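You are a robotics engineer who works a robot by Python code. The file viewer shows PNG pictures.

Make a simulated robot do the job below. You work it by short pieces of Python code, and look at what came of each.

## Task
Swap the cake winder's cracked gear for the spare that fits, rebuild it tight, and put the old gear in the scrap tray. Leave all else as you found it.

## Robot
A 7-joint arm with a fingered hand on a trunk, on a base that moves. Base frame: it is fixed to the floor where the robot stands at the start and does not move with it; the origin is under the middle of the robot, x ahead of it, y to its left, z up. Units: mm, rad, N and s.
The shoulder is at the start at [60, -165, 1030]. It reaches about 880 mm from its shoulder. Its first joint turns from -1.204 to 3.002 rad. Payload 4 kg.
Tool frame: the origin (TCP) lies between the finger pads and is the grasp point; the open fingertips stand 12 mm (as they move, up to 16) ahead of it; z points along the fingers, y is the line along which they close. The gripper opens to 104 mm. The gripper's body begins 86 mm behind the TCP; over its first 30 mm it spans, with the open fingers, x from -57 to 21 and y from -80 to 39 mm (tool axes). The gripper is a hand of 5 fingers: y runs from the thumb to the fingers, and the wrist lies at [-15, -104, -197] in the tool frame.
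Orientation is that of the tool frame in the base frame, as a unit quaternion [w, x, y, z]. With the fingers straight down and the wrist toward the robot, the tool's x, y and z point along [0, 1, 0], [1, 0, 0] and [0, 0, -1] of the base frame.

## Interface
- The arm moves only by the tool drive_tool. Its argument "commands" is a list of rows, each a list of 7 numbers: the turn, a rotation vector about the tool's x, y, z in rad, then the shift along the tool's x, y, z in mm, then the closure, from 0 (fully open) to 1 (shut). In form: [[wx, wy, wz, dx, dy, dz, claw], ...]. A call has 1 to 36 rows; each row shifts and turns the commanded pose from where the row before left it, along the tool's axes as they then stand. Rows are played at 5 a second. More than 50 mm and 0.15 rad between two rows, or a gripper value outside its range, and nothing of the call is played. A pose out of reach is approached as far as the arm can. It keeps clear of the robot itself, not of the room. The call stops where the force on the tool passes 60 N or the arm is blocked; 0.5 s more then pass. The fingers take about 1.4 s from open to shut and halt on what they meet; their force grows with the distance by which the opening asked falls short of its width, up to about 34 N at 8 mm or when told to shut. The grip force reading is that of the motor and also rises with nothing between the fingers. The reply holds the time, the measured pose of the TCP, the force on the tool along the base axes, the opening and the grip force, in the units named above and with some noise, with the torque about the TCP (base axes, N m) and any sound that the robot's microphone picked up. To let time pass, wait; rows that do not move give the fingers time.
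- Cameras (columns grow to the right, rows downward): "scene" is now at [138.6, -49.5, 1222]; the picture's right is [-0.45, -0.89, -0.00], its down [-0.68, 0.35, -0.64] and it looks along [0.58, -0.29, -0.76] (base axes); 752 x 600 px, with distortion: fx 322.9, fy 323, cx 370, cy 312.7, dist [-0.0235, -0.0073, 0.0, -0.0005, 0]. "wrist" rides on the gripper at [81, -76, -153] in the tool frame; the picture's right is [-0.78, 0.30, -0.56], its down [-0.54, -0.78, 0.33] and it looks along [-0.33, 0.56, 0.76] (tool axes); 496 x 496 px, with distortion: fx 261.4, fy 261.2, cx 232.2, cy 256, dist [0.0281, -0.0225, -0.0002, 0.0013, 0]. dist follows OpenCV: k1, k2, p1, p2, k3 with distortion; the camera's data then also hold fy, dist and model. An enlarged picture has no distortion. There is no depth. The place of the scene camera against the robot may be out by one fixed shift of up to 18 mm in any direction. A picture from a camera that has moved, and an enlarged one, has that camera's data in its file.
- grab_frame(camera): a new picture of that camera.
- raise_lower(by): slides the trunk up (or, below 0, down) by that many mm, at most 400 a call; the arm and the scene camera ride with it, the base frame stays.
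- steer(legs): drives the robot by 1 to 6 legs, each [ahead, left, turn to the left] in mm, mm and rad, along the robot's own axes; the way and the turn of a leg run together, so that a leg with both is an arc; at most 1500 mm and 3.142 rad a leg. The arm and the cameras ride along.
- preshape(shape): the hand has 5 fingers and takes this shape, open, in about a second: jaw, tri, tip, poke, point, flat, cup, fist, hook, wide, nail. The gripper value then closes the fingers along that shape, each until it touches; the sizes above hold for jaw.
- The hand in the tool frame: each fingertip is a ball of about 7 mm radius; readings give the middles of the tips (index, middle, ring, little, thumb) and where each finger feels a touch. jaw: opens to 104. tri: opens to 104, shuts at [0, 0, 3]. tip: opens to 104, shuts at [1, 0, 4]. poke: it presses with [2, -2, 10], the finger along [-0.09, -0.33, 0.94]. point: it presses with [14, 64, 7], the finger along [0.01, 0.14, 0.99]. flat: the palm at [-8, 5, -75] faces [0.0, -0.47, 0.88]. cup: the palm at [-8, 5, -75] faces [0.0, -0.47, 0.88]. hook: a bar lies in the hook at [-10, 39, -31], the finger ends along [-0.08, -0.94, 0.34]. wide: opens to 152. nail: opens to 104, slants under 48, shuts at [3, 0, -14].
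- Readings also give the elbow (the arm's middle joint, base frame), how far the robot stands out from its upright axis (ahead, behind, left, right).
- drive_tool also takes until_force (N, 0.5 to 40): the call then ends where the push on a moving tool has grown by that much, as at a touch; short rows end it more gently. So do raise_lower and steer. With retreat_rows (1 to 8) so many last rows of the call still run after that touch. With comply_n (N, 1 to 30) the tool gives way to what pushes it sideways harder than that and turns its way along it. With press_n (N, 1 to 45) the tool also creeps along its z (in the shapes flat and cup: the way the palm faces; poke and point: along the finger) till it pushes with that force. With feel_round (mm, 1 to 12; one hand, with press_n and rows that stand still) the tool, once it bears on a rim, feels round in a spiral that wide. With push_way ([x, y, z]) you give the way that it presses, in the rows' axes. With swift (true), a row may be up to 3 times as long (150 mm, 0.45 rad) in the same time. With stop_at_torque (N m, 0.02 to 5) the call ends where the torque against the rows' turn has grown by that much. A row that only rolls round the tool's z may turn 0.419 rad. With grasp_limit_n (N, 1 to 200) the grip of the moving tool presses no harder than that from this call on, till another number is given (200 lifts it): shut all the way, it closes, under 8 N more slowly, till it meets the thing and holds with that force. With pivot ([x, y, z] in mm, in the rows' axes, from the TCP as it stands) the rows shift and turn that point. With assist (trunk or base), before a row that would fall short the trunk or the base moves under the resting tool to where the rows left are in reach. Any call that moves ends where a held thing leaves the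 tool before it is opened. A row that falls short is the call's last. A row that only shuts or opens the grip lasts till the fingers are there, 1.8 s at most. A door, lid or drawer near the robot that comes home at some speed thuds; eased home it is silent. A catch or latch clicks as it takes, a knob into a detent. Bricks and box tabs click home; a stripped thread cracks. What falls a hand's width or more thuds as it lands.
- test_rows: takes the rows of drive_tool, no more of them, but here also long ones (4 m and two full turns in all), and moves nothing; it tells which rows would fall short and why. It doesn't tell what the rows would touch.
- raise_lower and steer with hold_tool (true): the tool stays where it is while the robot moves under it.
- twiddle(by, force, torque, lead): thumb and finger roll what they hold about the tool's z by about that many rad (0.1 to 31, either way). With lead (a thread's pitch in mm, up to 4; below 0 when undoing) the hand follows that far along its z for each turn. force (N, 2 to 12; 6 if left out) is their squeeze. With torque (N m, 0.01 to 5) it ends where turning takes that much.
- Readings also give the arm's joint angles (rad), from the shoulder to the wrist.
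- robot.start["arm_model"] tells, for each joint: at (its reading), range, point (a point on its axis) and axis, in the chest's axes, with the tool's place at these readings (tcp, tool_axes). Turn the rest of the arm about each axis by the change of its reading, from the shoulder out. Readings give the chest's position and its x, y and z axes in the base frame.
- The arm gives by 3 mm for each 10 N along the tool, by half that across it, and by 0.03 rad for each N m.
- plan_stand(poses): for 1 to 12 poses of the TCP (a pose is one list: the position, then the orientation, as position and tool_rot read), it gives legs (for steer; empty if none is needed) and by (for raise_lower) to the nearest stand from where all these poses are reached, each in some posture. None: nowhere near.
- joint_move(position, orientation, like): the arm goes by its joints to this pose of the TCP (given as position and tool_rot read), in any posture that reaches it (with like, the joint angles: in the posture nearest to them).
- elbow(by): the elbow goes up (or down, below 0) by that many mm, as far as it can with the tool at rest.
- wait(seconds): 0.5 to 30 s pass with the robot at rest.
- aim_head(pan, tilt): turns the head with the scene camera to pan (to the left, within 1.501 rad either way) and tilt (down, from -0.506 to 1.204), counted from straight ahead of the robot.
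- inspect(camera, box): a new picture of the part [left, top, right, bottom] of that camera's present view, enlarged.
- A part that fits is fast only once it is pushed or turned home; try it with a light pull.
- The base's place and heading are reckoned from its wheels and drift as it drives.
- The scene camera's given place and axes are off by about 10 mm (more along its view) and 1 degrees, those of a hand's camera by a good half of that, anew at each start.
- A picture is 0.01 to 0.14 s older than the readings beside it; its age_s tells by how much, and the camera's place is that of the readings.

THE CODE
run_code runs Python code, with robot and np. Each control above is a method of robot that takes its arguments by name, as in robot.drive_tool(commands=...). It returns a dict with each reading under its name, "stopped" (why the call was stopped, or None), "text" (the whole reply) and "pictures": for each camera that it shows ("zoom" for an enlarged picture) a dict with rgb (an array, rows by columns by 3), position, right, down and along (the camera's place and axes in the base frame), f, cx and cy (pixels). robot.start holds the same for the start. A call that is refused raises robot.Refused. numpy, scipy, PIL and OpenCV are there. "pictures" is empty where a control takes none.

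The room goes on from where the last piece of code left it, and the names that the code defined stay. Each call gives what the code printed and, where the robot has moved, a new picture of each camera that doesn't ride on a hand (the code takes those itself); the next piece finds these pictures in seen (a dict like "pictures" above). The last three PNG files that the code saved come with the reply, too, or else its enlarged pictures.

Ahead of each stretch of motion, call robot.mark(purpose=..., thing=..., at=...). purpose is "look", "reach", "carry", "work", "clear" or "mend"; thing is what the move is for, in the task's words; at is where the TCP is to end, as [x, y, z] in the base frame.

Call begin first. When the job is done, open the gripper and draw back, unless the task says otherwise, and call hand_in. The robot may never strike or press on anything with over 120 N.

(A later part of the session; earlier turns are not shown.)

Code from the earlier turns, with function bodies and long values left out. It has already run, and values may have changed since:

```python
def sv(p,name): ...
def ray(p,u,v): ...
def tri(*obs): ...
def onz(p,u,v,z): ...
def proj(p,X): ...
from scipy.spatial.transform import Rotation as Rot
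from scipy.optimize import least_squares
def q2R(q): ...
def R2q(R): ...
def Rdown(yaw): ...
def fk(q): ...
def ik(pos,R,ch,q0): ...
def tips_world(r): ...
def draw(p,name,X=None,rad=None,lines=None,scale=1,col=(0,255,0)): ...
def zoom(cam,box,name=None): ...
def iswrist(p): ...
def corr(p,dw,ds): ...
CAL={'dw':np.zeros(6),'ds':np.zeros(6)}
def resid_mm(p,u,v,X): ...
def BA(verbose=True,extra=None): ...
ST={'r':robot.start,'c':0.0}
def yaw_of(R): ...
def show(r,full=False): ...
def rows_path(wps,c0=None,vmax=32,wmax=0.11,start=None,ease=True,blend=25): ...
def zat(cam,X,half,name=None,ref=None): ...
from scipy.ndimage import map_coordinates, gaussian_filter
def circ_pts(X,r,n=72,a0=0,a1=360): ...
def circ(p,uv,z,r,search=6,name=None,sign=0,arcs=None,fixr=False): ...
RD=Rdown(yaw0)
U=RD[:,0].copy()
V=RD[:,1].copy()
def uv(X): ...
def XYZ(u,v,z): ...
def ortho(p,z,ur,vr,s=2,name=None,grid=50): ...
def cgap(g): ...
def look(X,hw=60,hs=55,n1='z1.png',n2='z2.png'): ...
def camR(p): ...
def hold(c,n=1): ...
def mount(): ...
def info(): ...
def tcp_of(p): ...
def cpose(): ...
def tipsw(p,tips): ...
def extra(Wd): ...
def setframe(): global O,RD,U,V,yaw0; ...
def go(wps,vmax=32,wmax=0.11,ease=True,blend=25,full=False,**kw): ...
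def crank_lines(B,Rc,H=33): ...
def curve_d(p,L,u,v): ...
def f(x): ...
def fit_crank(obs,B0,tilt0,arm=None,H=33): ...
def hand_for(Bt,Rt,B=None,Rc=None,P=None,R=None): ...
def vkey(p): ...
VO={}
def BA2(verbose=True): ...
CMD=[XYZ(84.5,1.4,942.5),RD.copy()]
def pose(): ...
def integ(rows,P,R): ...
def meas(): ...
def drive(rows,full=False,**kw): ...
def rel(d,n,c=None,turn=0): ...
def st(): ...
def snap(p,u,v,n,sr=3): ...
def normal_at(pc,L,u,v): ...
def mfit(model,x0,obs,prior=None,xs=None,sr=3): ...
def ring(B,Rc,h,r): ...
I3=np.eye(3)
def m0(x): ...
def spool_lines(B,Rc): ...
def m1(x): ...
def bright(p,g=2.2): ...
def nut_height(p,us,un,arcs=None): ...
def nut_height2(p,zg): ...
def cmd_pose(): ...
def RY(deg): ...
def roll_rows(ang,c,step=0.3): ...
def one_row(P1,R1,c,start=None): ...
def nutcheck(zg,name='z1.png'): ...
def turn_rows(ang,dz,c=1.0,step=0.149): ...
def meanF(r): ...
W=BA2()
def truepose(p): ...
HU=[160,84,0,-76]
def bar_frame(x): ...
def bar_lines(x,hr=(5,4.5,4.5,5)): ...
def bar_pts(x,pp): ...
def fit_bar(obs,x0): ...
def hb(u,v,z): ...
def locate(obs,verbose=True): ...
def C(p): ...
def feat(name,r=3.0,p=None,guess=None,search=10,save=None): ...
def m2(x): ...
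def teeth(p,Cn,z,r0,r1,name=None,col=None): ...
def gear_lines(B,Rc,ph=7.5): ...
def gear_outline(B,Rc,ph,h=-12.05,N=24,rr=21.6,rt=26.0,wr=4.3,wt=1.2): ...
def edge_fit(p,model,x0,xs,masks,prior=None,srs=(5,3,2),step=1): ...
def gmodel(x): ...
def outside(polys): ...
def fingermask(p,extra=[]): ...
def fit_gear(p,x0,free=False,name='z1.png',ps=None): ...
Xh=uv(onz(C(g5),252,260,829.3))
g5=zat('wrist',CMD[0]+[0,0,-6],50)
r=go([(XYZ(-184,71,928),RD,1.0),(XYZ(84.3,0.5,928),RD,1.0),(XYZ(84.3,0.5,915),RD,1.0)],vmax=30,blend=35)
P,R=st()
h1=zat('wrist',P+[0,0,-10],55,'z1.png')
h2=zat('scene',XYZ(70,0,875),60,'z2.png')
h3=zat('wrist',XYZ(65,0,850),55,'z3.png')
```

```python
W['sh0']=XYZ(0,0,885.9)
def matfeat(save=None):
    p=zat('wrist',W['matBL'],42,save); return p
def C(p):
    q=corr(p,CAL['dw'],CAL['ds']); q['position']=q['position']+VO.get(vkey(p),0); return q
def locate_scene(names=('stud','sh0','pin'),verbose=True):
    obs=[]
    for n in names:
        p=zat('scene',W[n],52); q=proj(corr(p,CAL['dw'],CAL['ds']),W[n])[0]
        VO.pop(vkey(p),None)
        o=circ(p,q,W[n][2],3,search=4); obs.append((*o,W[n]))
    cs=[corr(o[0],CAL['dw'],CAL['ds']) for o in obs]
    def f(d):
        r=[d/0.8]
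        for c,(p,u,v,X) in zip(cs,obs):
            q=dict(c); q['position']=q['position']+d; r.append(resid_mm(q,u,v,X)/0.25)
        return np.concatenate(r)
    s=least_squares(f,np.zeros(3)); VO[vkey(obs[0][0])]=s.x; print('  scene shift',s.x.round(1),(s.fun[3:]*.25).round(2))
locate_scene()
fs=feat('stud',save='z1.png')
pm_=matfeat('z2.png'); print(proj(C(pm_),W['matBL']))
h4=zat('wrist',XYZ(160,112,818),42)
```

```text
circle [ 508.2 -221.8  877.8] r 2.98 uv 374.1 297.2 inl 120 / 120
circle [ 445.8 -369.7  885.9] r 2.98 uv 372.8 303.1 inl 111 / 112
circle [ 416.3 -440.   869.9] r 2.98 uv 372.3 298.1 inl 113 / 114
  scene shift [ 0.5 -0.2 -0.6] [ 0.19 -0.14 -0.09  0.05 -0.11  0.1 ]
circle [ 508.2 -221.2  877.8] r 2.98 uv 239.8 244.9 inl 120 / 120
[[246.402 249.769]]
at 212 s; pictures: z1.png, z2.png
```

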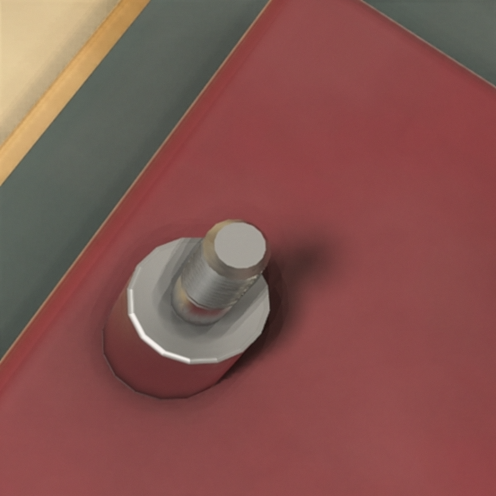

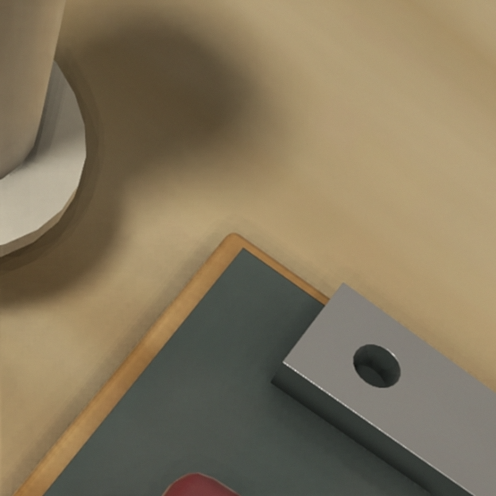

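```python
P,R=locate([fs,(pm_,244,248,W['matBL'])])
def bigmodel(x): return [gear_outline(XYZ(x[0],x[1],x[2]),I3,x[3],h=0,N=60,rr=57.6,rt=62,wr=1.85,wt=0.55)]
def bigscore(p,mask):
    best=[]
    pc=C(p); g=p['rgb'].astype(float)
    for ph in np.arange(0,6,0.25):
        a=np.radians(ph+np.arange(60)*6.); sc_=[]
        for off in (0,3):
            aa_=a+np.radians(off); X=XYZ(0,0.1,840.6)+60*(np.cos(aa_)[:,None]*U+np.sin(aa_)[:,None]*V); q=proj(pc,X); ok=mask(q)
            sc_.append(map_coordinates(g[:,:,1],[q[ok,1],q[ok,0]],order=1).mean())
        best.append(sc_[0]-sc_[1])
    return np.arange(0,6,0.25)[np.argmax(best)]
m3=lambda q:(q[:,0]>190)&(q[:,0]<260)&(q[:,1]>325)&(q[:,1]<490)
m2_=lambda q:(q[:,0]>380)&(q[:,0]<745)&(q[:,1]>300)&(q[:,1]<590)
ph=bigscore(h3,m3); print(ph,bigscore(h2,m2_))
xB=edge_fit([h3,h2],bigmodel,[0,0.1,840.6,ph],[1,1,1,1],lambda p,i,q:(m3 if iswrist(p) else m2_)(q),srs=(3,2)); print(xB)
# held gear: multi-start on an edge score
from scipy.ndimage import gaussian_gradient_magnitude
def escore(p,L,ok_fn):
    if '_g' not in p:
        im=p['rgb'].astype(float).mean(2); p['_g']=(gaussian_filter(im,1.5,order=(0,1)),gaussian_filter(im,1.5,order=(1,0)))
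    pc=p['_pc']; tot=0
    for l in L:
        q=proj(pc,l); mid=(q[1:]+q[:-1])/2; t=q[1:]-q[:-1]; ln=np.linalg.norm(t,axis=1)+1e-9; n=np.stack([t[:,1],-t[:,0]],1)/ln[:,None]
        gx=map_coordinates(p['_g'][0],[mid[:,1],mid[:,0]],order=1); gy=map_coordinates(p['_g'][1],[mid[:,1],mid[:,0]],order=1)
        tot+=(np.sqrt(np.abs(gx*n[:,0]+gy*n[:,1]))*ln*ok_fn(mid)).sum()
    return tot
def maskimg(p,fn):
    H,Wd=p['rgb'].shape[:2]; yy,xx=np.mgrid[0:H:4,0:Wd:4]; m=fn(np.stack([xx.ravel(),yy.ravel()],1)).reshape(yy.shape)
    return lambda q:m[np.clip((q[:,1]/4).round().astype(int),0,m.shape[0]-1),np.clip((q[:,0]/4).round().astype(int),0,m.shape[1]-1)]
mh1=maskimg(h1,outside([[(190,320),(200,262),(250,250),(310,280),(365,300),(375,260),(496,130),(496,496),(210,496)],[(210,150),(235,185),(300,180),(320,235),(370,245),(420,170),(496,0),(230,0)]]))
mh2=maskimg(h2,outside([[(250,0),(253,190),(283,200),(295,240),(330,275),(365,262),(395,200),(420,0)]]))
h1['_pc']=C(h1); h2['_pc']=C(h2)
from scipy.optimize import minimize
res=[]
for z in (911,913,915):
  for ph in (0,5,10):
    for tu in (-0.1,0,0.1):
        c0=uv(onz(C(h1),282,226,z))
        f=lambda y:-(escore(h1,gmodel(y*[1,1,1,2,.03,.03]),mh1)+escore(h2,gmodel(y*[1,1,1,2,.03,.03])[2:],mh2))
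        s=minimize(f,np.array([*c0,ph,tu,0])/[1,1,1,2,.03,.03],method='Nelder-Mead',options={'initial_simplex':np.array([*c0,ph,tu,0])/[1,1,1,2,.03,.03]+np.vstack([np.zeros(6),np.eye(6)]),'maxfev':400})
        res.append((s.fun,s.x*[1,1,1,2,.03,.03]))
res.sort(key=lambda a:a[0]); print([(round(a),b.round(2).tolist()) for a,b in res[:4]])
xg=edge_fit([h1,h2],gmodel,res[0][1],[1,1,1,2,.02,.02],lambda p,i,q:mh1(q) if iswrist(p) else mh2(q)&(i==2),srs=(3,2)); print(xg[:4],np.degrees(xg[4:]))
draw(C(h1),'z1.png',lines=gmodel(xg)+bigmodel(xB),scale=1.5); draw(C(h2),'z2.png',lines=gmodel(xg)+bigmodel(xB),scale=1.5)
```

```text
shift [-0.  -0.7 -0.2] res [ 0.17  0.02 -0.16 -0.01] true TCP [ 86.1  -1.9 914. ] cmd [ 84.3   0.5 915. ]
5.0 0.75
  edge fit n 121 inl 112 med 0.31
[  0.112  -0.018 841.027   5.879]
[(-5381, [85.83, 0.88, 912.6, 8.45, 0.06, -0.02]), (-5365, [85.85, 0.67, 912.82, 8.58, 0.05, -0.02]), (-5335, [85.87, 0.87, 912.56, 8.73, 0.06, -0.03]), (-5333, [85.95, 0.61, 912.97, 9.02, 0.06, -0.03])]
  edge fit n 237 inl 214 med 0.27
[ 85.816   0.847 912.726   8.797] [ 3.196 -1.314]
at 212 s; pictures: z1.png, z2.png
```

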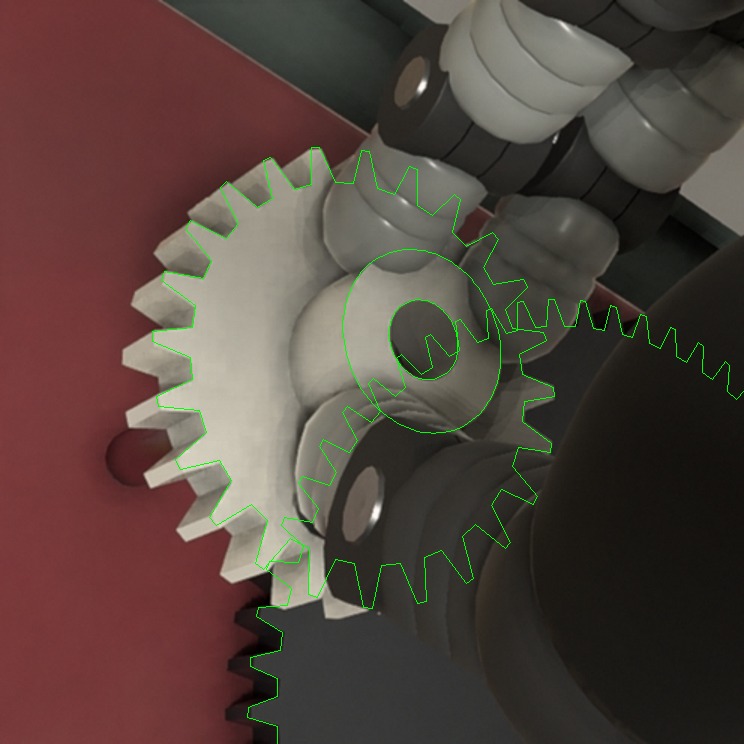

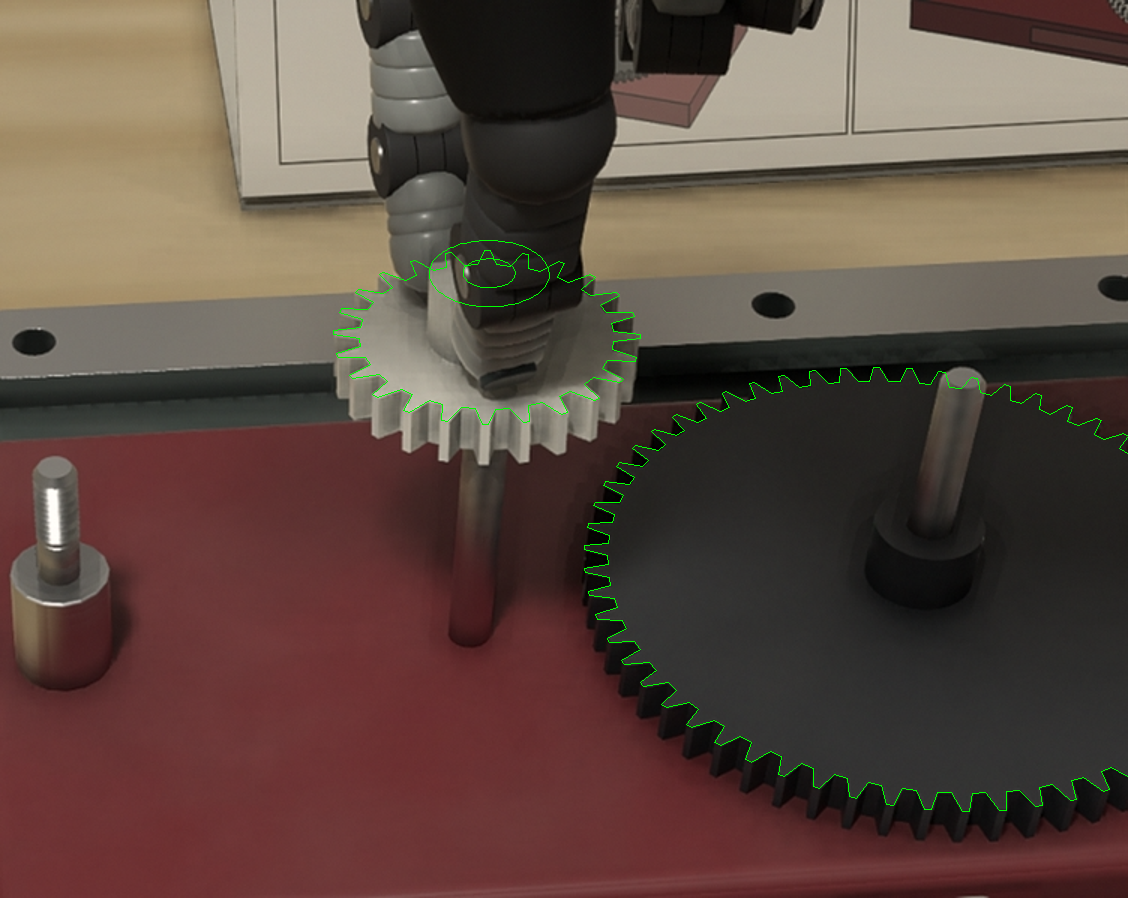

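```python
CMD[0]=P.copy(); CMD[1]=R.copy()
Bg=XYZ(*xg[:3]); Rg=Rot.from_rotvec(xg[4]*U+xg[5]*V).as_matrix()
SH=W['sh84'].copy(); SH=(SH+XYZ(83.95,0.4,SH[2]))/2; print(uv(SH))
D=Rot.from_rotvec([0,0,np.radians(xg[3]-7.8)]).as_matrix()@Rg.T
Pt=np.array([SH[0],SH[1],909.8])+D@(P-Bg)
robot.mark(purpose='work',thing='spare gear',at=(Pt-[0,0,57]).round(0).tolist())
r=go([(Pt,D@R,1.0)],vmax=3,wmax=0.04,ease=False); st()
def relocate(mat_guess=None):
    fs=feat('stud'); pm_=zat('wrist',W['matBL'],42)
    q=proj(C(pm_),W['matBL'])[0]
    # mat corner: fit the two felt edges
    def mm(x): 
        X=W['matBL']+x[0]*U+x[1]*V
        return [X-np.linspace(1,22,16)[:,None]*V, X-np.linspace(1,12,10)[:,None]*U]
    g=pm_['rgb'].astype(float); m=((g[...,0]-g[...,1])<0).astype(np.float32)*255
    pk=dict(pm_); pk.pop('_s',None); pk['rgb']=np.dstack([m]*3)
    x=edge_fit(pk,mm,[0,0],[1,1],lambda p,i,q:np.ones(len(q),bool),srs=(14,6,3))
    q=proj(C(pm_),W['matBL']+x[0]*U+x[1]*V)[0]
    return locate([fs,(pm_,q[0],q[1],W['matBL'])])
P,R=relocate(); locate_scene()
def gear_now(x0,name=True):
    P,R=cpose()
    a=zat('wrist',P+[0,0,-10],55); b=zat('scene',XYZ(x0[0],x0[1],x0[2]-15),52)
    ma=mh1 
    T_=proj(C(b),XYZ(x0[0],x0[1],x0[2]))[0]
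    mb=outside([[(T_[0]-85,0),(T_[0]-85,T_[1]+15),(T_[0]-48,T_[1]+25),(T_[0]-35,T_[1]+70),(T_[0]+5,T_[1]+105),(T_[0]+50,T_[1]+90),(T_[0]+85,T_[1]+20),(T_[0]+115,0)]])
    x=edge_fit([a,b],gmodel,x0,[1,1,1,2,.02,.02],lambda p,i,q:ma(q) if iswrist(p) else mb(q)&(i==2),srs=(6,4,3,2))
    print('gear top',x[:3].round(2),'phase %.1f'%x[3],'tilt',np.degrees(x[4:]).round(1),'bottom',uv(XYZ(*x[:3])-21*Rot.from_rotvec(x[4]*U+x[5]*V).apply([0,0,1])))
    if name: draw(C(a),'z1.png',lines=gmodel(x),scale=1.5); draw(C(b),'z2.png',lines=gmodel(x),scale=1.5)
    return x
gin=R.T@(Pt*0) ; x0=[*uv(P+(np.array([SH[0],SH[1],909.8])-Pt)),7.8,0,0]
xg2=gear_now(x0)
```

```text
[ 84.1   0.4 885.9]
t 212.3 stop None pos [475.5, -290.7, 912.1] yaw -22.16 z [ 0.063  0.006 -0.998] F [0.5, 0.2, -0.1] M [0.01, 0.02, -0.02] gap 14.2 ff 15.9
  cmd [ 84.3  -2.4 910.9] cam [ 84.2  -2.5 911.1] read [ 83.9  -3.  912.1] yaw 0.85 tilt(u,v) 0.027 0.056
circle [ 507.9 -221.3  877.8] r 2.97 uv 240.9 245.6 inl 117 / 117
  edge fit n 24 inl 24 med 0.12
  shift [ 0.  -0.5  0.5] res [ 0.02  0.04  0.   -0.04] true TCP [ 83.7  -2.3 911.6] cmd [ 84.3  -2.4 910.9]
circle [ 508.2 -221.9  877.8] r 2.99 uv 373.4 297.1 inl 120 / 120
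circle [ 445.7 -369.8  885.9] r 2.99 uv 371.7 302.8 inl 113 / 113
circle [ 416.3 -440.   869.9] r 3.00 uv 371.2 297.7 inl 103 / 104
  scene shift [ 0.4 -0.1 -0.6] [ 0.17 -0.14 -0.08  0.05 -0.1   0.1 ]
  edge fit n 237 inl 214 med 0.27
gear top [ 83.02   0.05 910.89] phase 5.4 tilt [-0.6  1.7] bottom [ 83.6   0.3 889.9]
at 212 s; pictures: scene, z1.png, z2.png
```

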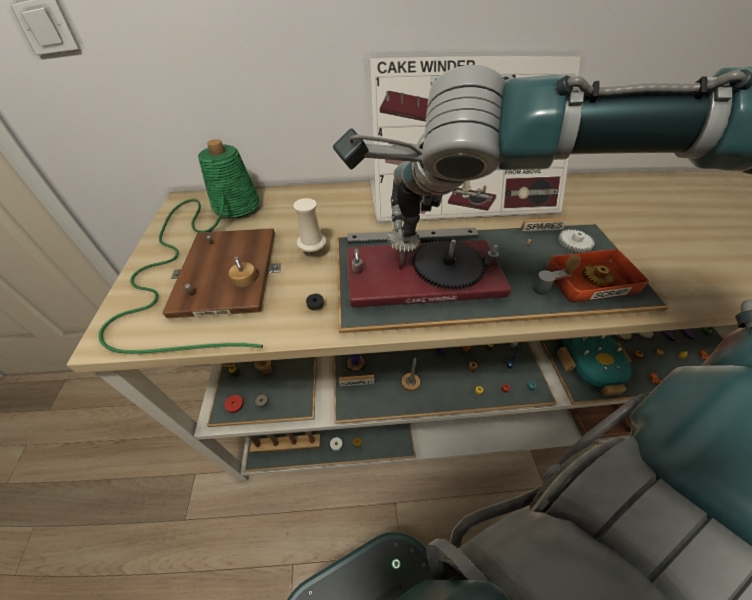

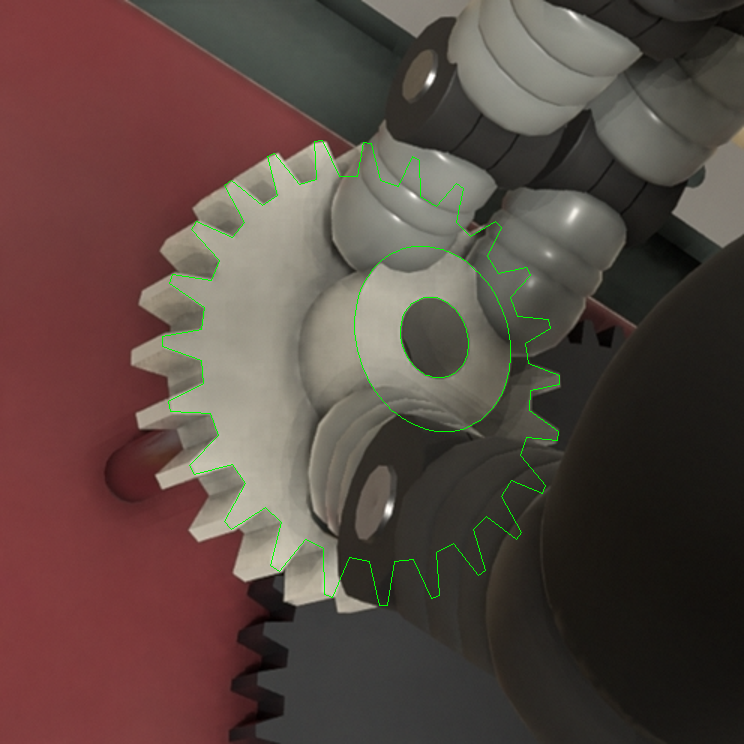

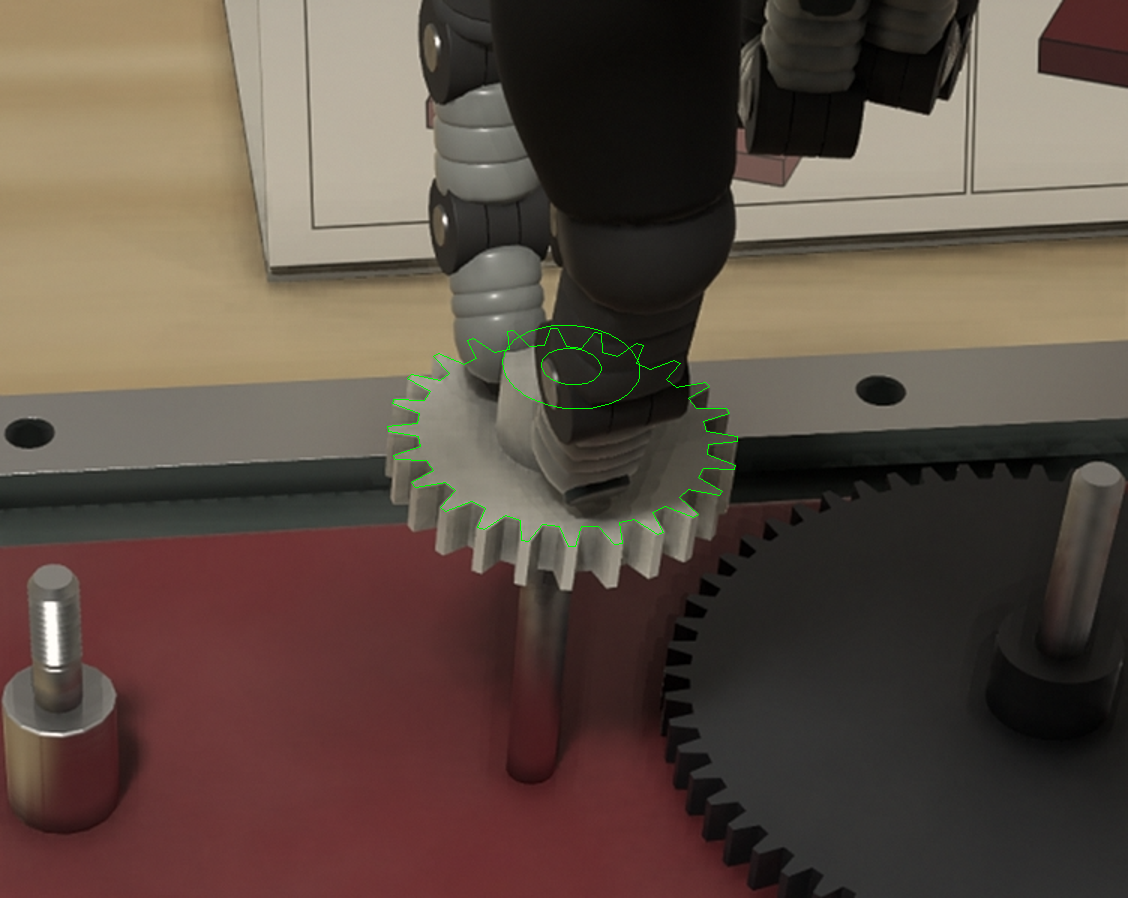

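```python
r=drive(rel(0.5*U+np.array([0,0,-2]),1)+rel([0,0,-12],4)+rel([0,0,-32],6),until_force=5); info(); st()
P,R=relocate(); locate_scene()
x0=[84.1,0.4,xg2[2]+(P[2]-911.6),xg2[3],0,0]
xg3=gear_now(x0)
```

```text
t 215.0 stop None pos [475.7, -291.9, 863.6] yaw -21.99 z [ 0.061  0.003 -0.998] F [0.4, 0.2, -0.2] M [-0.01, -0.01, 0.0] gap 14.8 ff 15.9
['fingertips: [[8.0, 13.0, 4.2], [-8.9, 13.2, 2.0], [-25.3, -3.6, -65.5], [-36.8, -6.8, -70.6], [-0.2, -14.0, 2.0]]', 'touch: [[6.7, 8.4, 2.9], [-5.8, 8.9, 4.0], -, -, [0.1, -8.0, 2.4]]']
  cmd [ 84.8  -2.4 864.9] cam [ 83.9  -3.  864.4] read [ 82.9  -2.4 863.6] yaw 0.93 tilt(u,v) 0.025 0.055
circle [ 507.3 -221.4  877.8] r 2.97 uv 243.2 252.3 inl 116 / 116
  edge fit n 24 inl 24 med 0.02
  shift [ 0.3 -0.3  0.9] res [ 0.    0.03  0.02 -0.05] true TCP [ 83.7  -2.5 865.2] cmd [ 84.8  -2.4 864.9]
circle [ 508.1 -221.8  877.8] r 2.97 uv 375.1 297.6 inl 120 / 120
circle [ 445.7 -369.7  885.9] r 2.99 uv 373.7 303.5 inl 113 / 113
circle [ 416.2 -439.9  869.9] r 3.01 uv 373.1 298.7 inl 115 / 118
  scene shift [ 0.5 -0.2 -0.5] [ 0.18 -0.14 -0.08  0.06 -0.1   0.08]
  edge fit n 237 inl 168 med 0.50
gear top [ 83.44  -0.21 864.5 ] phase 7.2 tilt [-0.9  1.3] bottom [ 83.9   0.1 843.5]
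at 215 s; pictures: scene, z1.png, z2.png
```

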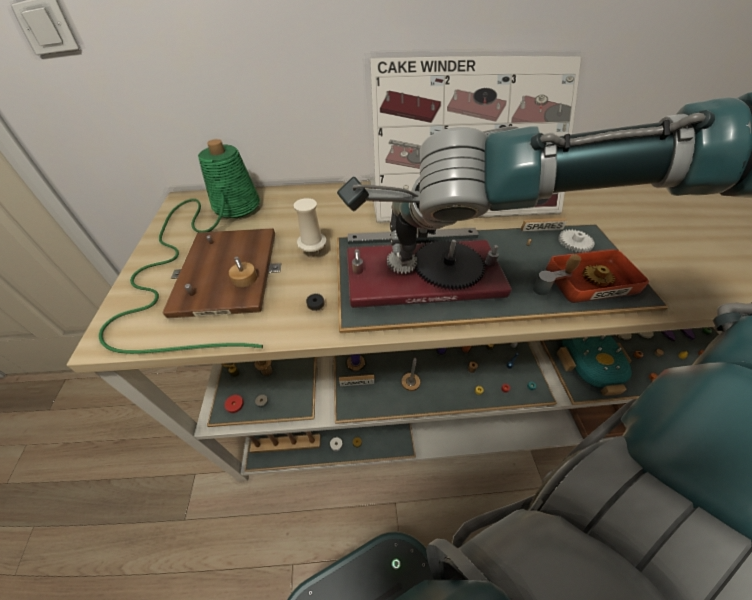

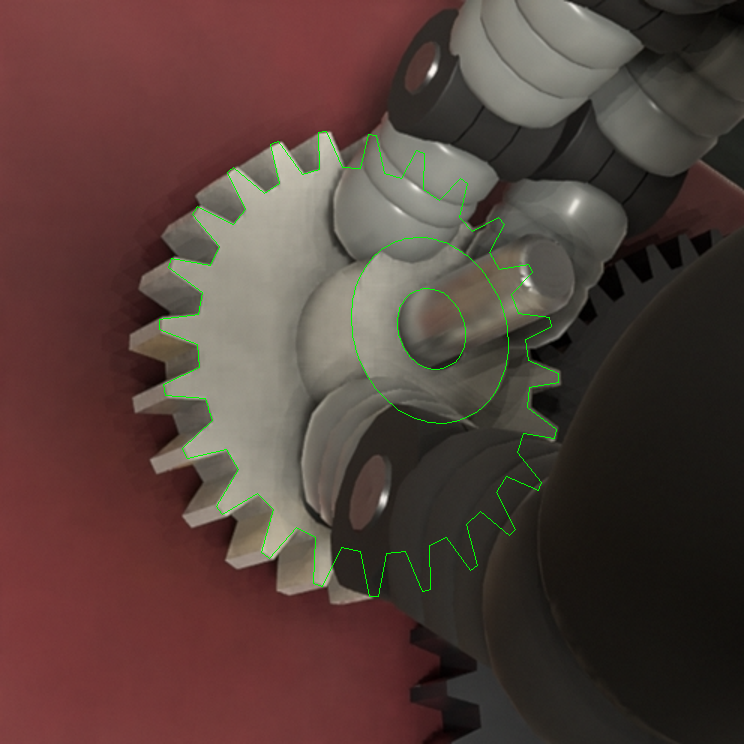

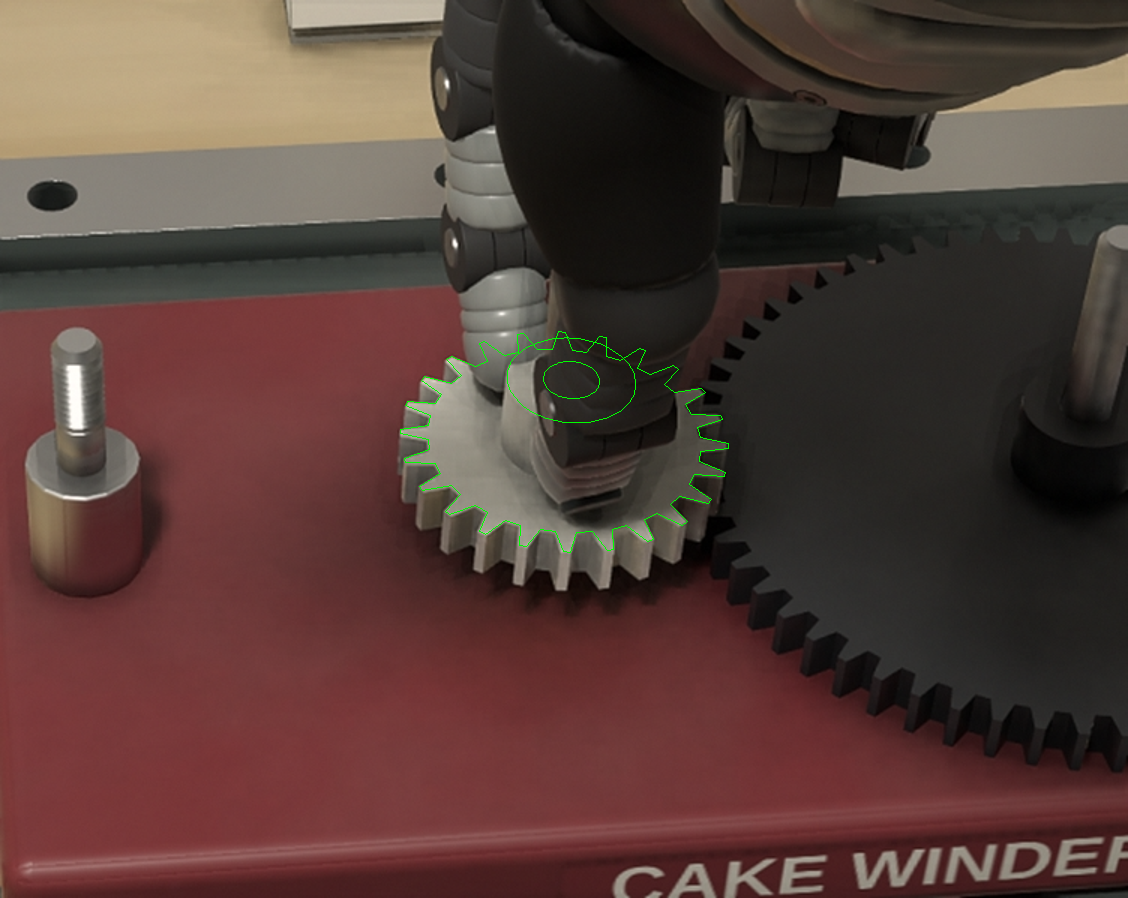

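```python
CMD[0]=P.copy()
r=drive(rel([0,0,-16],8),until_force=6); info(); st()
P,R=relocate(); locate_scene(verbose=False)
x0=[84.1,0.4,xg3[2]+(P[2]-865.2),xg3[3],0,0]
xg4=gear_now(x0)
```

```text
t 216.9 stop None pos [476.4, -289.7, 851.4] yaw -22.06 z [ 0.066  0.001 -0.998] F [1.6, -0.1, 4.6] M [-0.03, 0.03, 0.0] gap 15.0 ff 16.1
['fingertips: [[7.3, 14.4, 3.5], [-8.9, 13.2, 2.0], [-25.3, -3.6, -65.5], [-36.8, -6.8, -70.6], [-0.2, -14.0, 2.0]]', 'touch: [[5.5, 8.5, 3.2], [-5.6, 9.6, 4.9], -, -, [0.4, -7.9, 1.8]]']
  cmd [ 83.7  -2.5 849.2] cam [ 84.4  -3.6 851.9] read [ 85.2  -2.6 851.4] yaw 0.93 tilt(u,v) 0.025 0.058
circle [ 506.4 -221.1  877.8] r 2.96 uv 237.9 258.8 inl 117 / 117
  edge fit n 24 inl 24 med 0.02
  shift [ 0.9 -0.4  1.3] res [ 0.07  0.03 -0.04 -0.07] true TCP [ 84.4  -2.6 853.3] cmd [ 83.7  -2.5 849.2]
circle [ 508.  -221.8  877.8] r 2.99 uv 374.3 298.0 inl 120 / 120
circle [ 445.6 -369.6  885.9] r 2.99 uv 371.8 303.9 inl 116 / 116
circle [ 416.2 -439.7  869.9] r 3.14 uv 370.2 299.0 inl 89 / 100
  scene shift [ 0.4 -0.1 -0.4] [ 0.16 -0.15 -0.15  0.07 -0.01  0.08]
  edge fit n 228 inl 172 med 0.45
gear top [ 84.15  -0.25 853.07] phase 7.4 tilt [0.4 0.3] bottom [ 84.3  -0.4 832.1]
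at 217 s; pictures: scene, z1.png, z2.png
```

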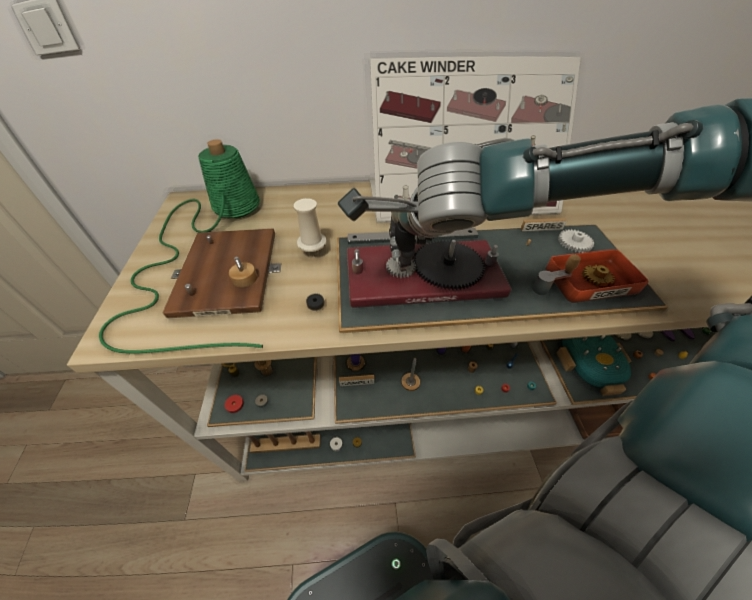

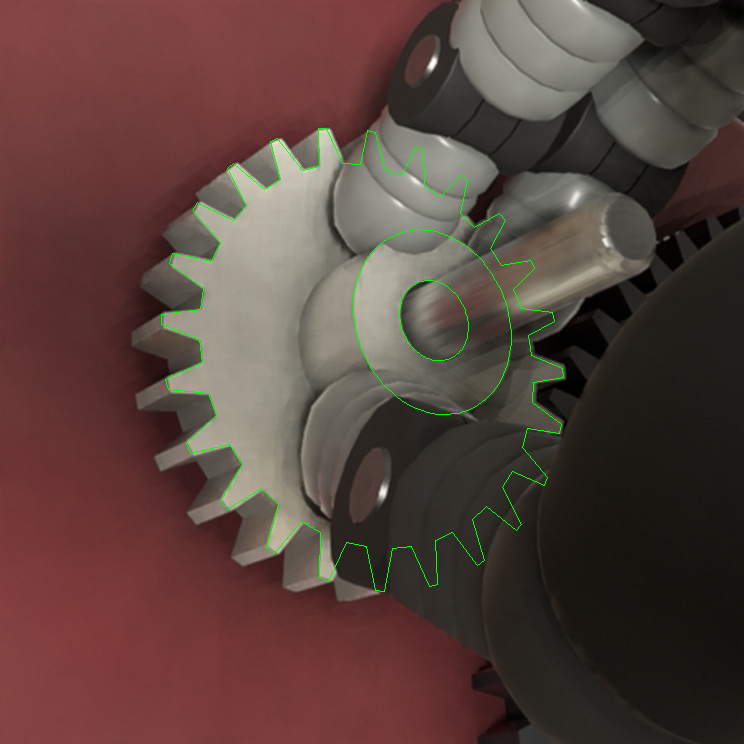

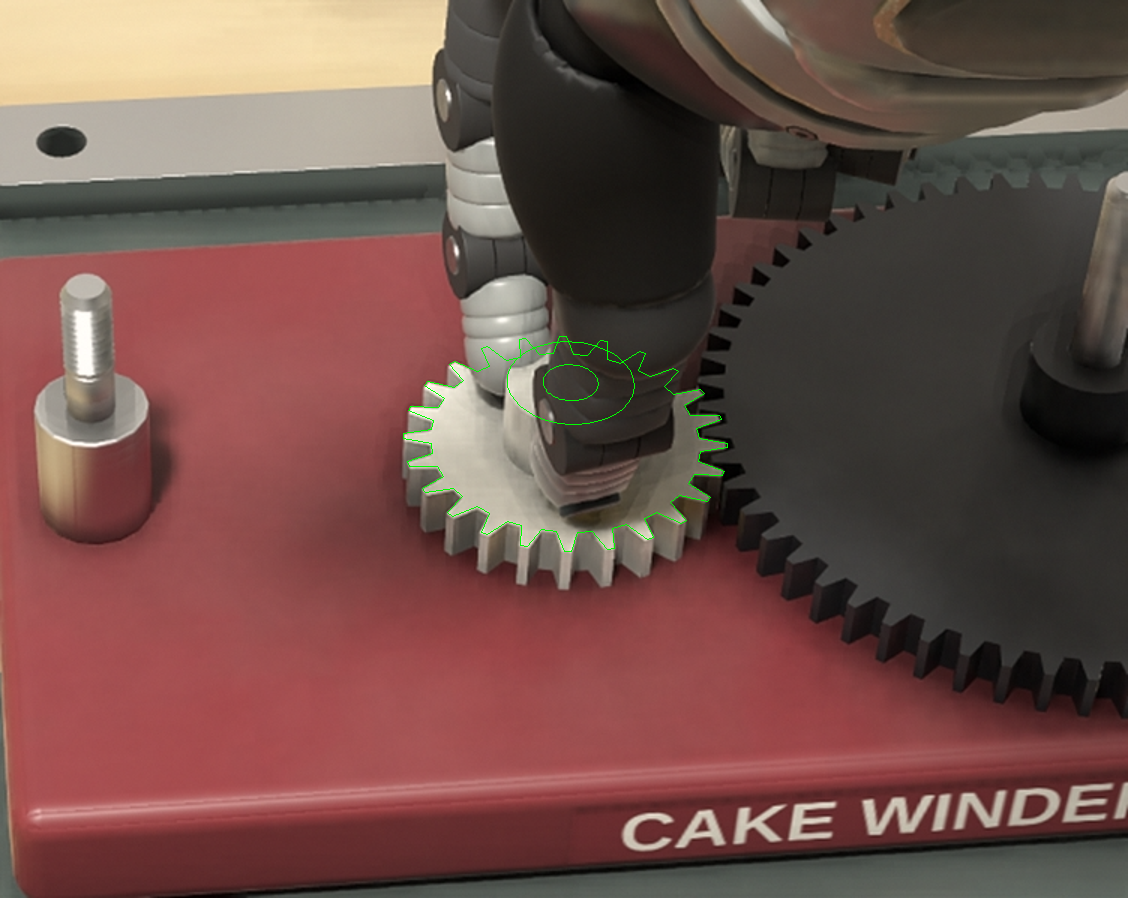

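```python
CMD[0]=XYZ(84.2,-2.6,850.8)
robot.mark(purpose='clear',thing='spare gear',at=XYZ(84,0,910).round(0).tolist())
r=drive(rel([0,0,2.5],1,c=0.86)+hold(cgap(32))); st()
robot.mark(purpose='reach',thing='bridge',at=XYZ(42,113,821).round(0).tolist())
r=go([(XYZ(84.2,-1,922),RD,cgap(34)),(XYZ(42,113.5,922),RD,cgap(34)),(XYZ(42,113.5,838),RD,cgap(34))],vmax=28,blend=22); P,R=st(); info()
e1=zat('wrist',XYZ(110,112,818),85,'z1.png'); e2=zat('scene',XYZ(42,70,830),95,'z2.png')
```

```text
t 218.6 stop None pos [475.9, -289.6, 851.3] yaw -22.06 z [ 0.061  0.003 -0.998] F [0.3, -0.7, 0.0] M [0.0, -0.03, 0.01] gap 33.2 ff 0.0
  cmd [ 84.2  -2.6 853.3] cam [ 84.   -3.3 853.4] read [ 85.1  -3.1 851.3] yaw 0.82 tilt(u,v) 0.024 0.056
t 221.5 stop None pos [566.2, -375.3, 836.0] yaw -23.00 z [-0.001  0.002 -1.   ] F [0.6, 0.0, 0.6] M [-0.04, 0.01, 0.01] gap 33.8 ff 0.0
  cmd [ 42.  113.5 838. ] cam [ 42.4 114.3 836.5] read [ 41.4 113.5 836. ] yaw -0.16 tilt(u,v) -0.001 -0.001
['fingertips: [[8.7, 23.8, 4.1], [-8.3, 24.2, 3.5], [-25.0, -6.4, -56.5], [-35.9, -7.9, -61.9], [0.3, -25.0, 3.1]]']
at 221 s; pictures: scene, z1.png, z2.png
```

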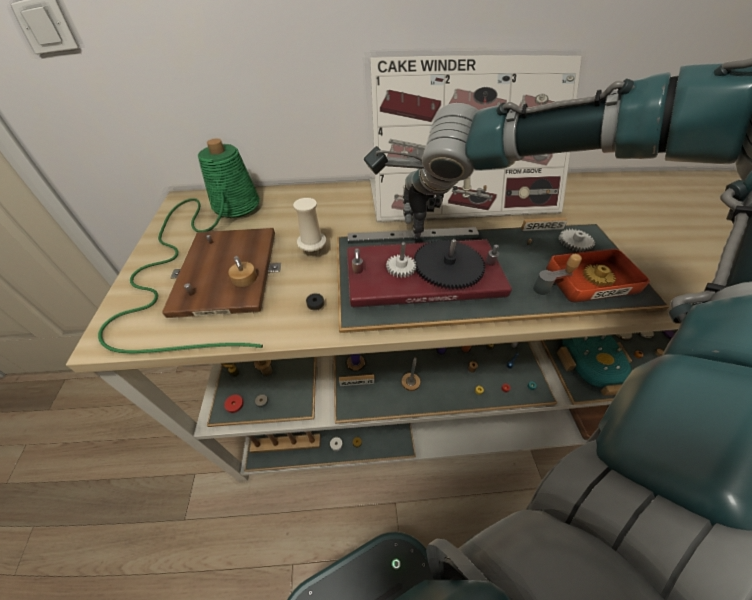

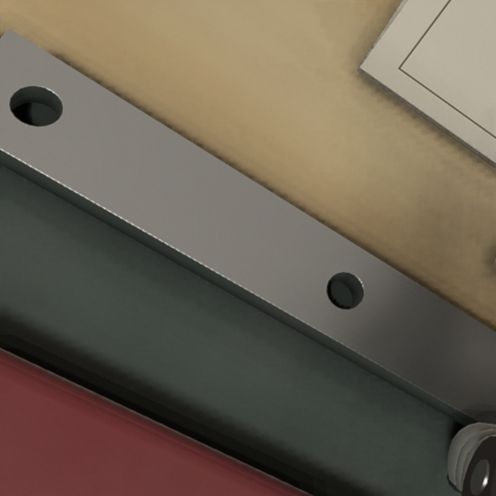

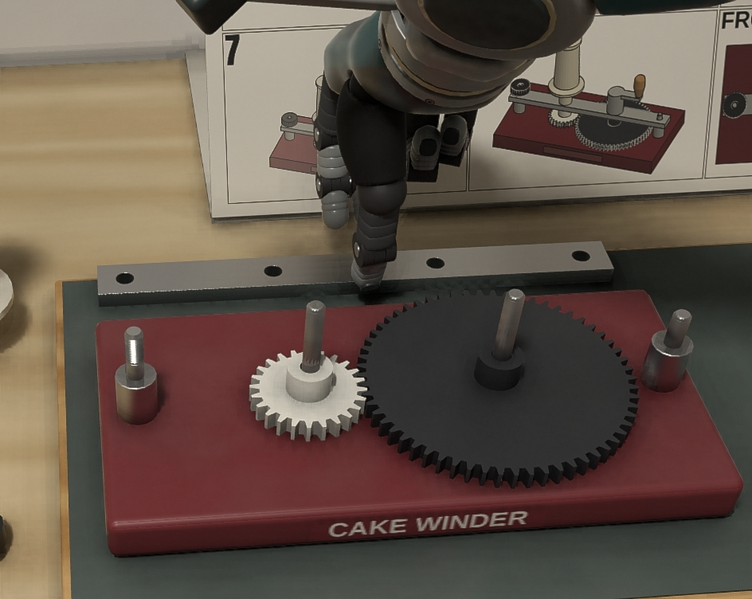

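```python
locate_scene()
mesh=zat('scene',XYZ(60,0,845),52,'z1.png')
oa=circ(e1,(36,106),818.3,4.6); ob=circ(e1,(345,290),818.3,4.6)
oc=[circ(e2,q,818.3,4.6,search=3) for q in [(124,278),(272,271),(435,263),(581,256)]]
xb=fit_bar([(e2,[h,0,0],o[1],o[2],.5) for h,o in zip(HU,oc)]+[(e1,[160,0,0],oa[1],oa[2],1),(e1,[84,0,0],ob[1],ob[2],1)],[42,112,818.3,0,0,0])
P,R=locate([(*oa,bar_pts(xb,[160,0,0])),(*ob,bar_pts(xb,[84,0,0]))])
```

```text
circle [ 508.1 -221.8  877.8] r 2.98 uv 374.9 301.2 inl 120 / 120
circle [ 445.6 -369.6  885.9] r 3.06 uv 375.0 299.8 inl 101 / 110
circle [ 416.1 -439.8  869.9] r 3.14 uv 375.0 302.5 inl 92 / 96
  scene shift [ 0.4 -0.1 -0.5] [ 0.16 -0.11 -0.1   0.06 -0.07  0.04]
circle [ 614.9 -265.6  818.3] r 4.64 uv 36.1 105.7 inl 120 / 120
circle [ 584.5 -335.4  818.3] r 4.61 uv 344.9 290.3 inl 120 / 120
circle [ 614.7 -266.1  818.3] r 4.56 uv 124.5 278.0 inl 113 / 120
circle [ 584.4 -335.9  818.3] r 4.58 uv 272.6 270.8 inl 113 / 120
circle [ 551.  -413.3  818.3] r 4.52 uv 434.9 262.6 inl 116 / 120
circle [ 520.6 -483.2  818.3] r 4.53 uv 580.5 255.5 inl 120 / 120
bar centre [ 42.9 113.7 819. ] roll,pitch,yaw deg [-0.   -0.24 -0.84] res [-0.1 -0.  -0.2 -0.1 -0.2  0.   0.  -0.   0.3  0.3  0.2  0.4 -0. ]
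holes [[160.9, 115.4, 818.5], [84.9, 114.3, 818.8], [0.9, 113.1, 819.2], [-75.1, 112.0, 819.5]]
  shift [-0.3 -0.3 -0. ] res [ 0.04 -0.06 -0.03  0.07] true TCP [ 42.  114.1 836.5] cmd [ 42.  113.5 838. ]
at 221 s; pictures: z1.png
```

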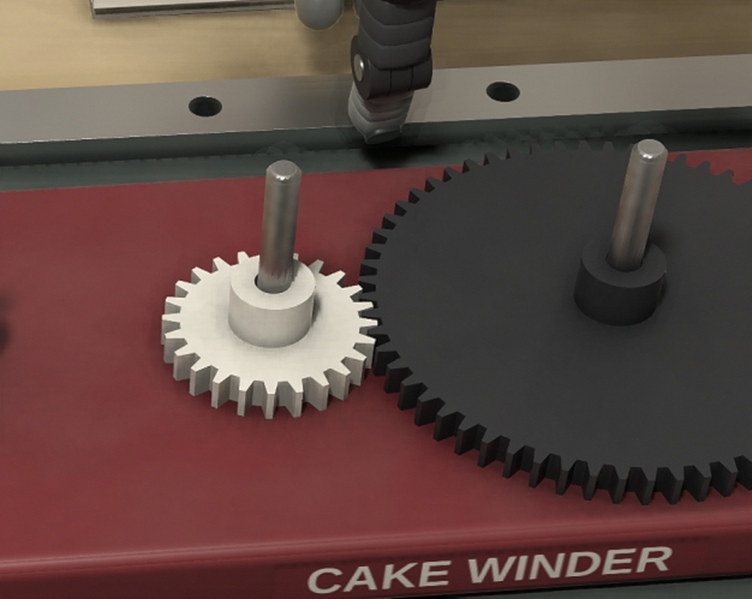

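```python
CMD[0]=P.copy()
rows=one_row(XYZ(42.9,114.4,829),RY(-0.8),cgap(33))
P1,R1=integ(rows,*pose())
rows+=[[0,0,0,0,0,1.8,cgap(33)]]*7
r=drive(rows,until_force=1.2); info(); st()
CMD[1]=RY(-0.8)
r=drive(hold(1.0),grasp_limit_n=22); info(); P,R=st()
e1=zat('wrist',P,55,'z1.png'); e2=zat('scene',P,52,'z2.png')
```

```text
t 223.4 stop stopped in row 7: the force on the tool changed by as much as was asked; the commanded pose now lies on the row's line, as far along as the tool got pos [567.1, -373.0, 822.3] yaw -23.51 z [-0.002  0.003 -1.   ] F [-0.3, 0.6, 0.0] M [0.02, 0.01, 0.04] gap 33.6 ff 0.1
['fingertips: [[8.7, 23.8, 4.1], [-8.3, 24.2, 3.5], [-25.0, -6.4, -56.5], [-35.9, -7.9, -61.9], [0.1, -24.4, 2.5]]', 'touch: [-, -, -, -, [4.1, -28.5, 12.1]]', "stopped in row 7: the force on the tool changed by as much as was asked; the commanded pose now lies on the row's line, as far along as the tool got"]
  cmd [ 42.6 114.3 822.1] cam [ 43.3 113.4 822. ] read [ 43.8 113.4 822.3] yaw -0.58 tilt(u,v) 0.001 -0.003
t 224.5 stop None pos [567.0, -372.8, 822.4] yaw -23.51 z [-0.002  0.003 -1.   ] F [0.0, 0.7, 1.1] M [0.03, 0.01, 0.0] gap 21.2 ff 22.0
['mean force: [-0.04, 0.3, 0.58]', 'fingertips: [[8.9, 17.4, 4.2], [-8.9, 16.4, 3.3], [-25.3, -7.0, -57.5], [-36.4, -8.5, -62.5], [0.3, -18.1, 3.0]]', 'touch: [[9.5, 11.6, 4.4], [-8.4, 12.0, 4.0], -, -, [0.1, -11.9, 4.8]]']
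  cmd [ 42.6 114.3 822.1] cam [ 43.5 113.2 822.1] read [ 44.  113.2 822.4] yaw -0.58 tilt(u,v) 0.001 -0.003
at 224 s; pictures: scene, z1.png, z2.png
```

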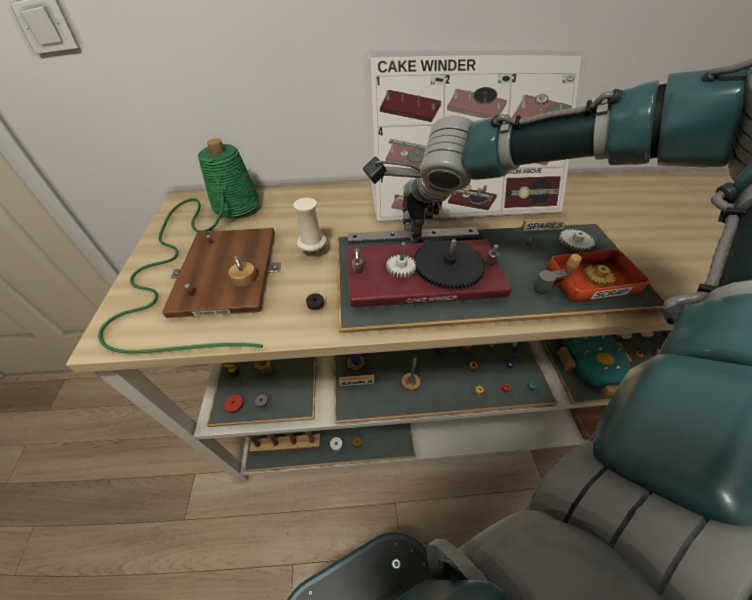

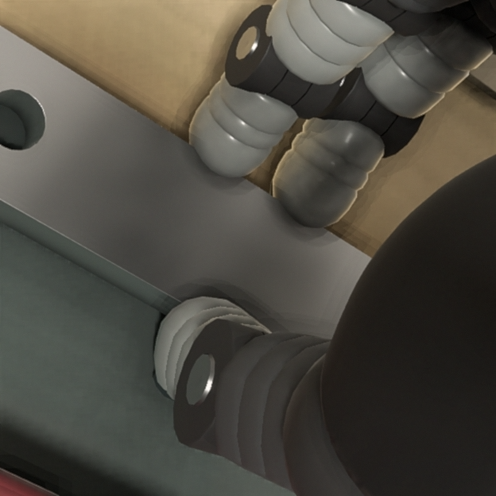

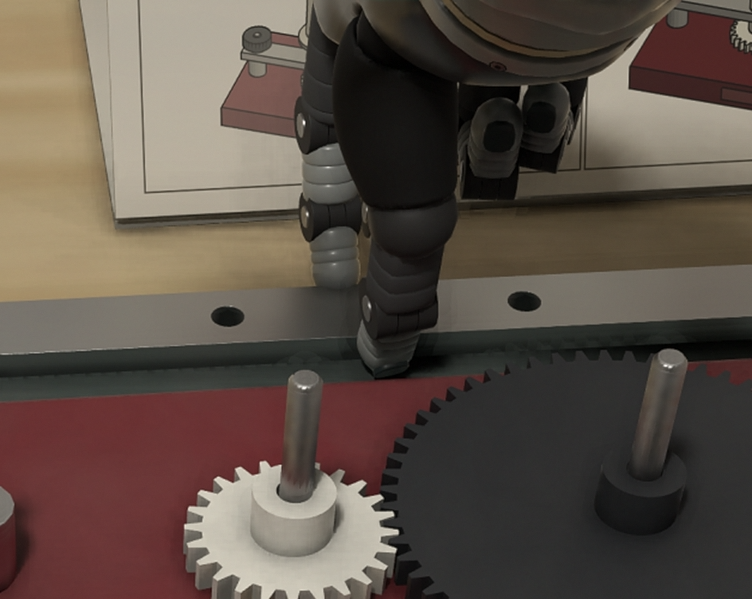

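```python
robot.mark(purpose='carry',thing='bridge',at=XYZ(42,0.5,866).round(0).tolist())
r=drive(rel([0,0,15],3)); info(); P,R=st()
e1=zat('wrist',P+60*U,85,'z1.png'); e2=zat('scene',XYZ(42,70,840),95,'z2.png')
```

```text
t 225.6 stop None pos [568.3, -373.5, 837.2] yaw -23.51 z [-0.002  0.003 -1.   ] F [0.1, 0.1, -1.1] M [-0.01, -0.01, 0.01] gap 13.6 ff 21.8
['fingertips: [[8.5, 10.7, 3.4], [-7.6, 15.3, 4.0], [-25.6, -5.9, -64.2], [-37.2, -6.3, -70.5], [-0.9, -9.0, 1.7]]', 'touch: [[10.2, 10.0, 10.7], [-12.1, 14.2, 10.6], -, -, [-5.7, -10.7, 8.9]]']
  cmd [ 42.6 114.3 837.1] cam [ 43.6 113.9 838. ] read [ 43.8 114.7 837.2] yaw -0.58 tilt(u,v) 0.001 -0.001
at 226 s; pictures: scene, z1.png, z2.png
```

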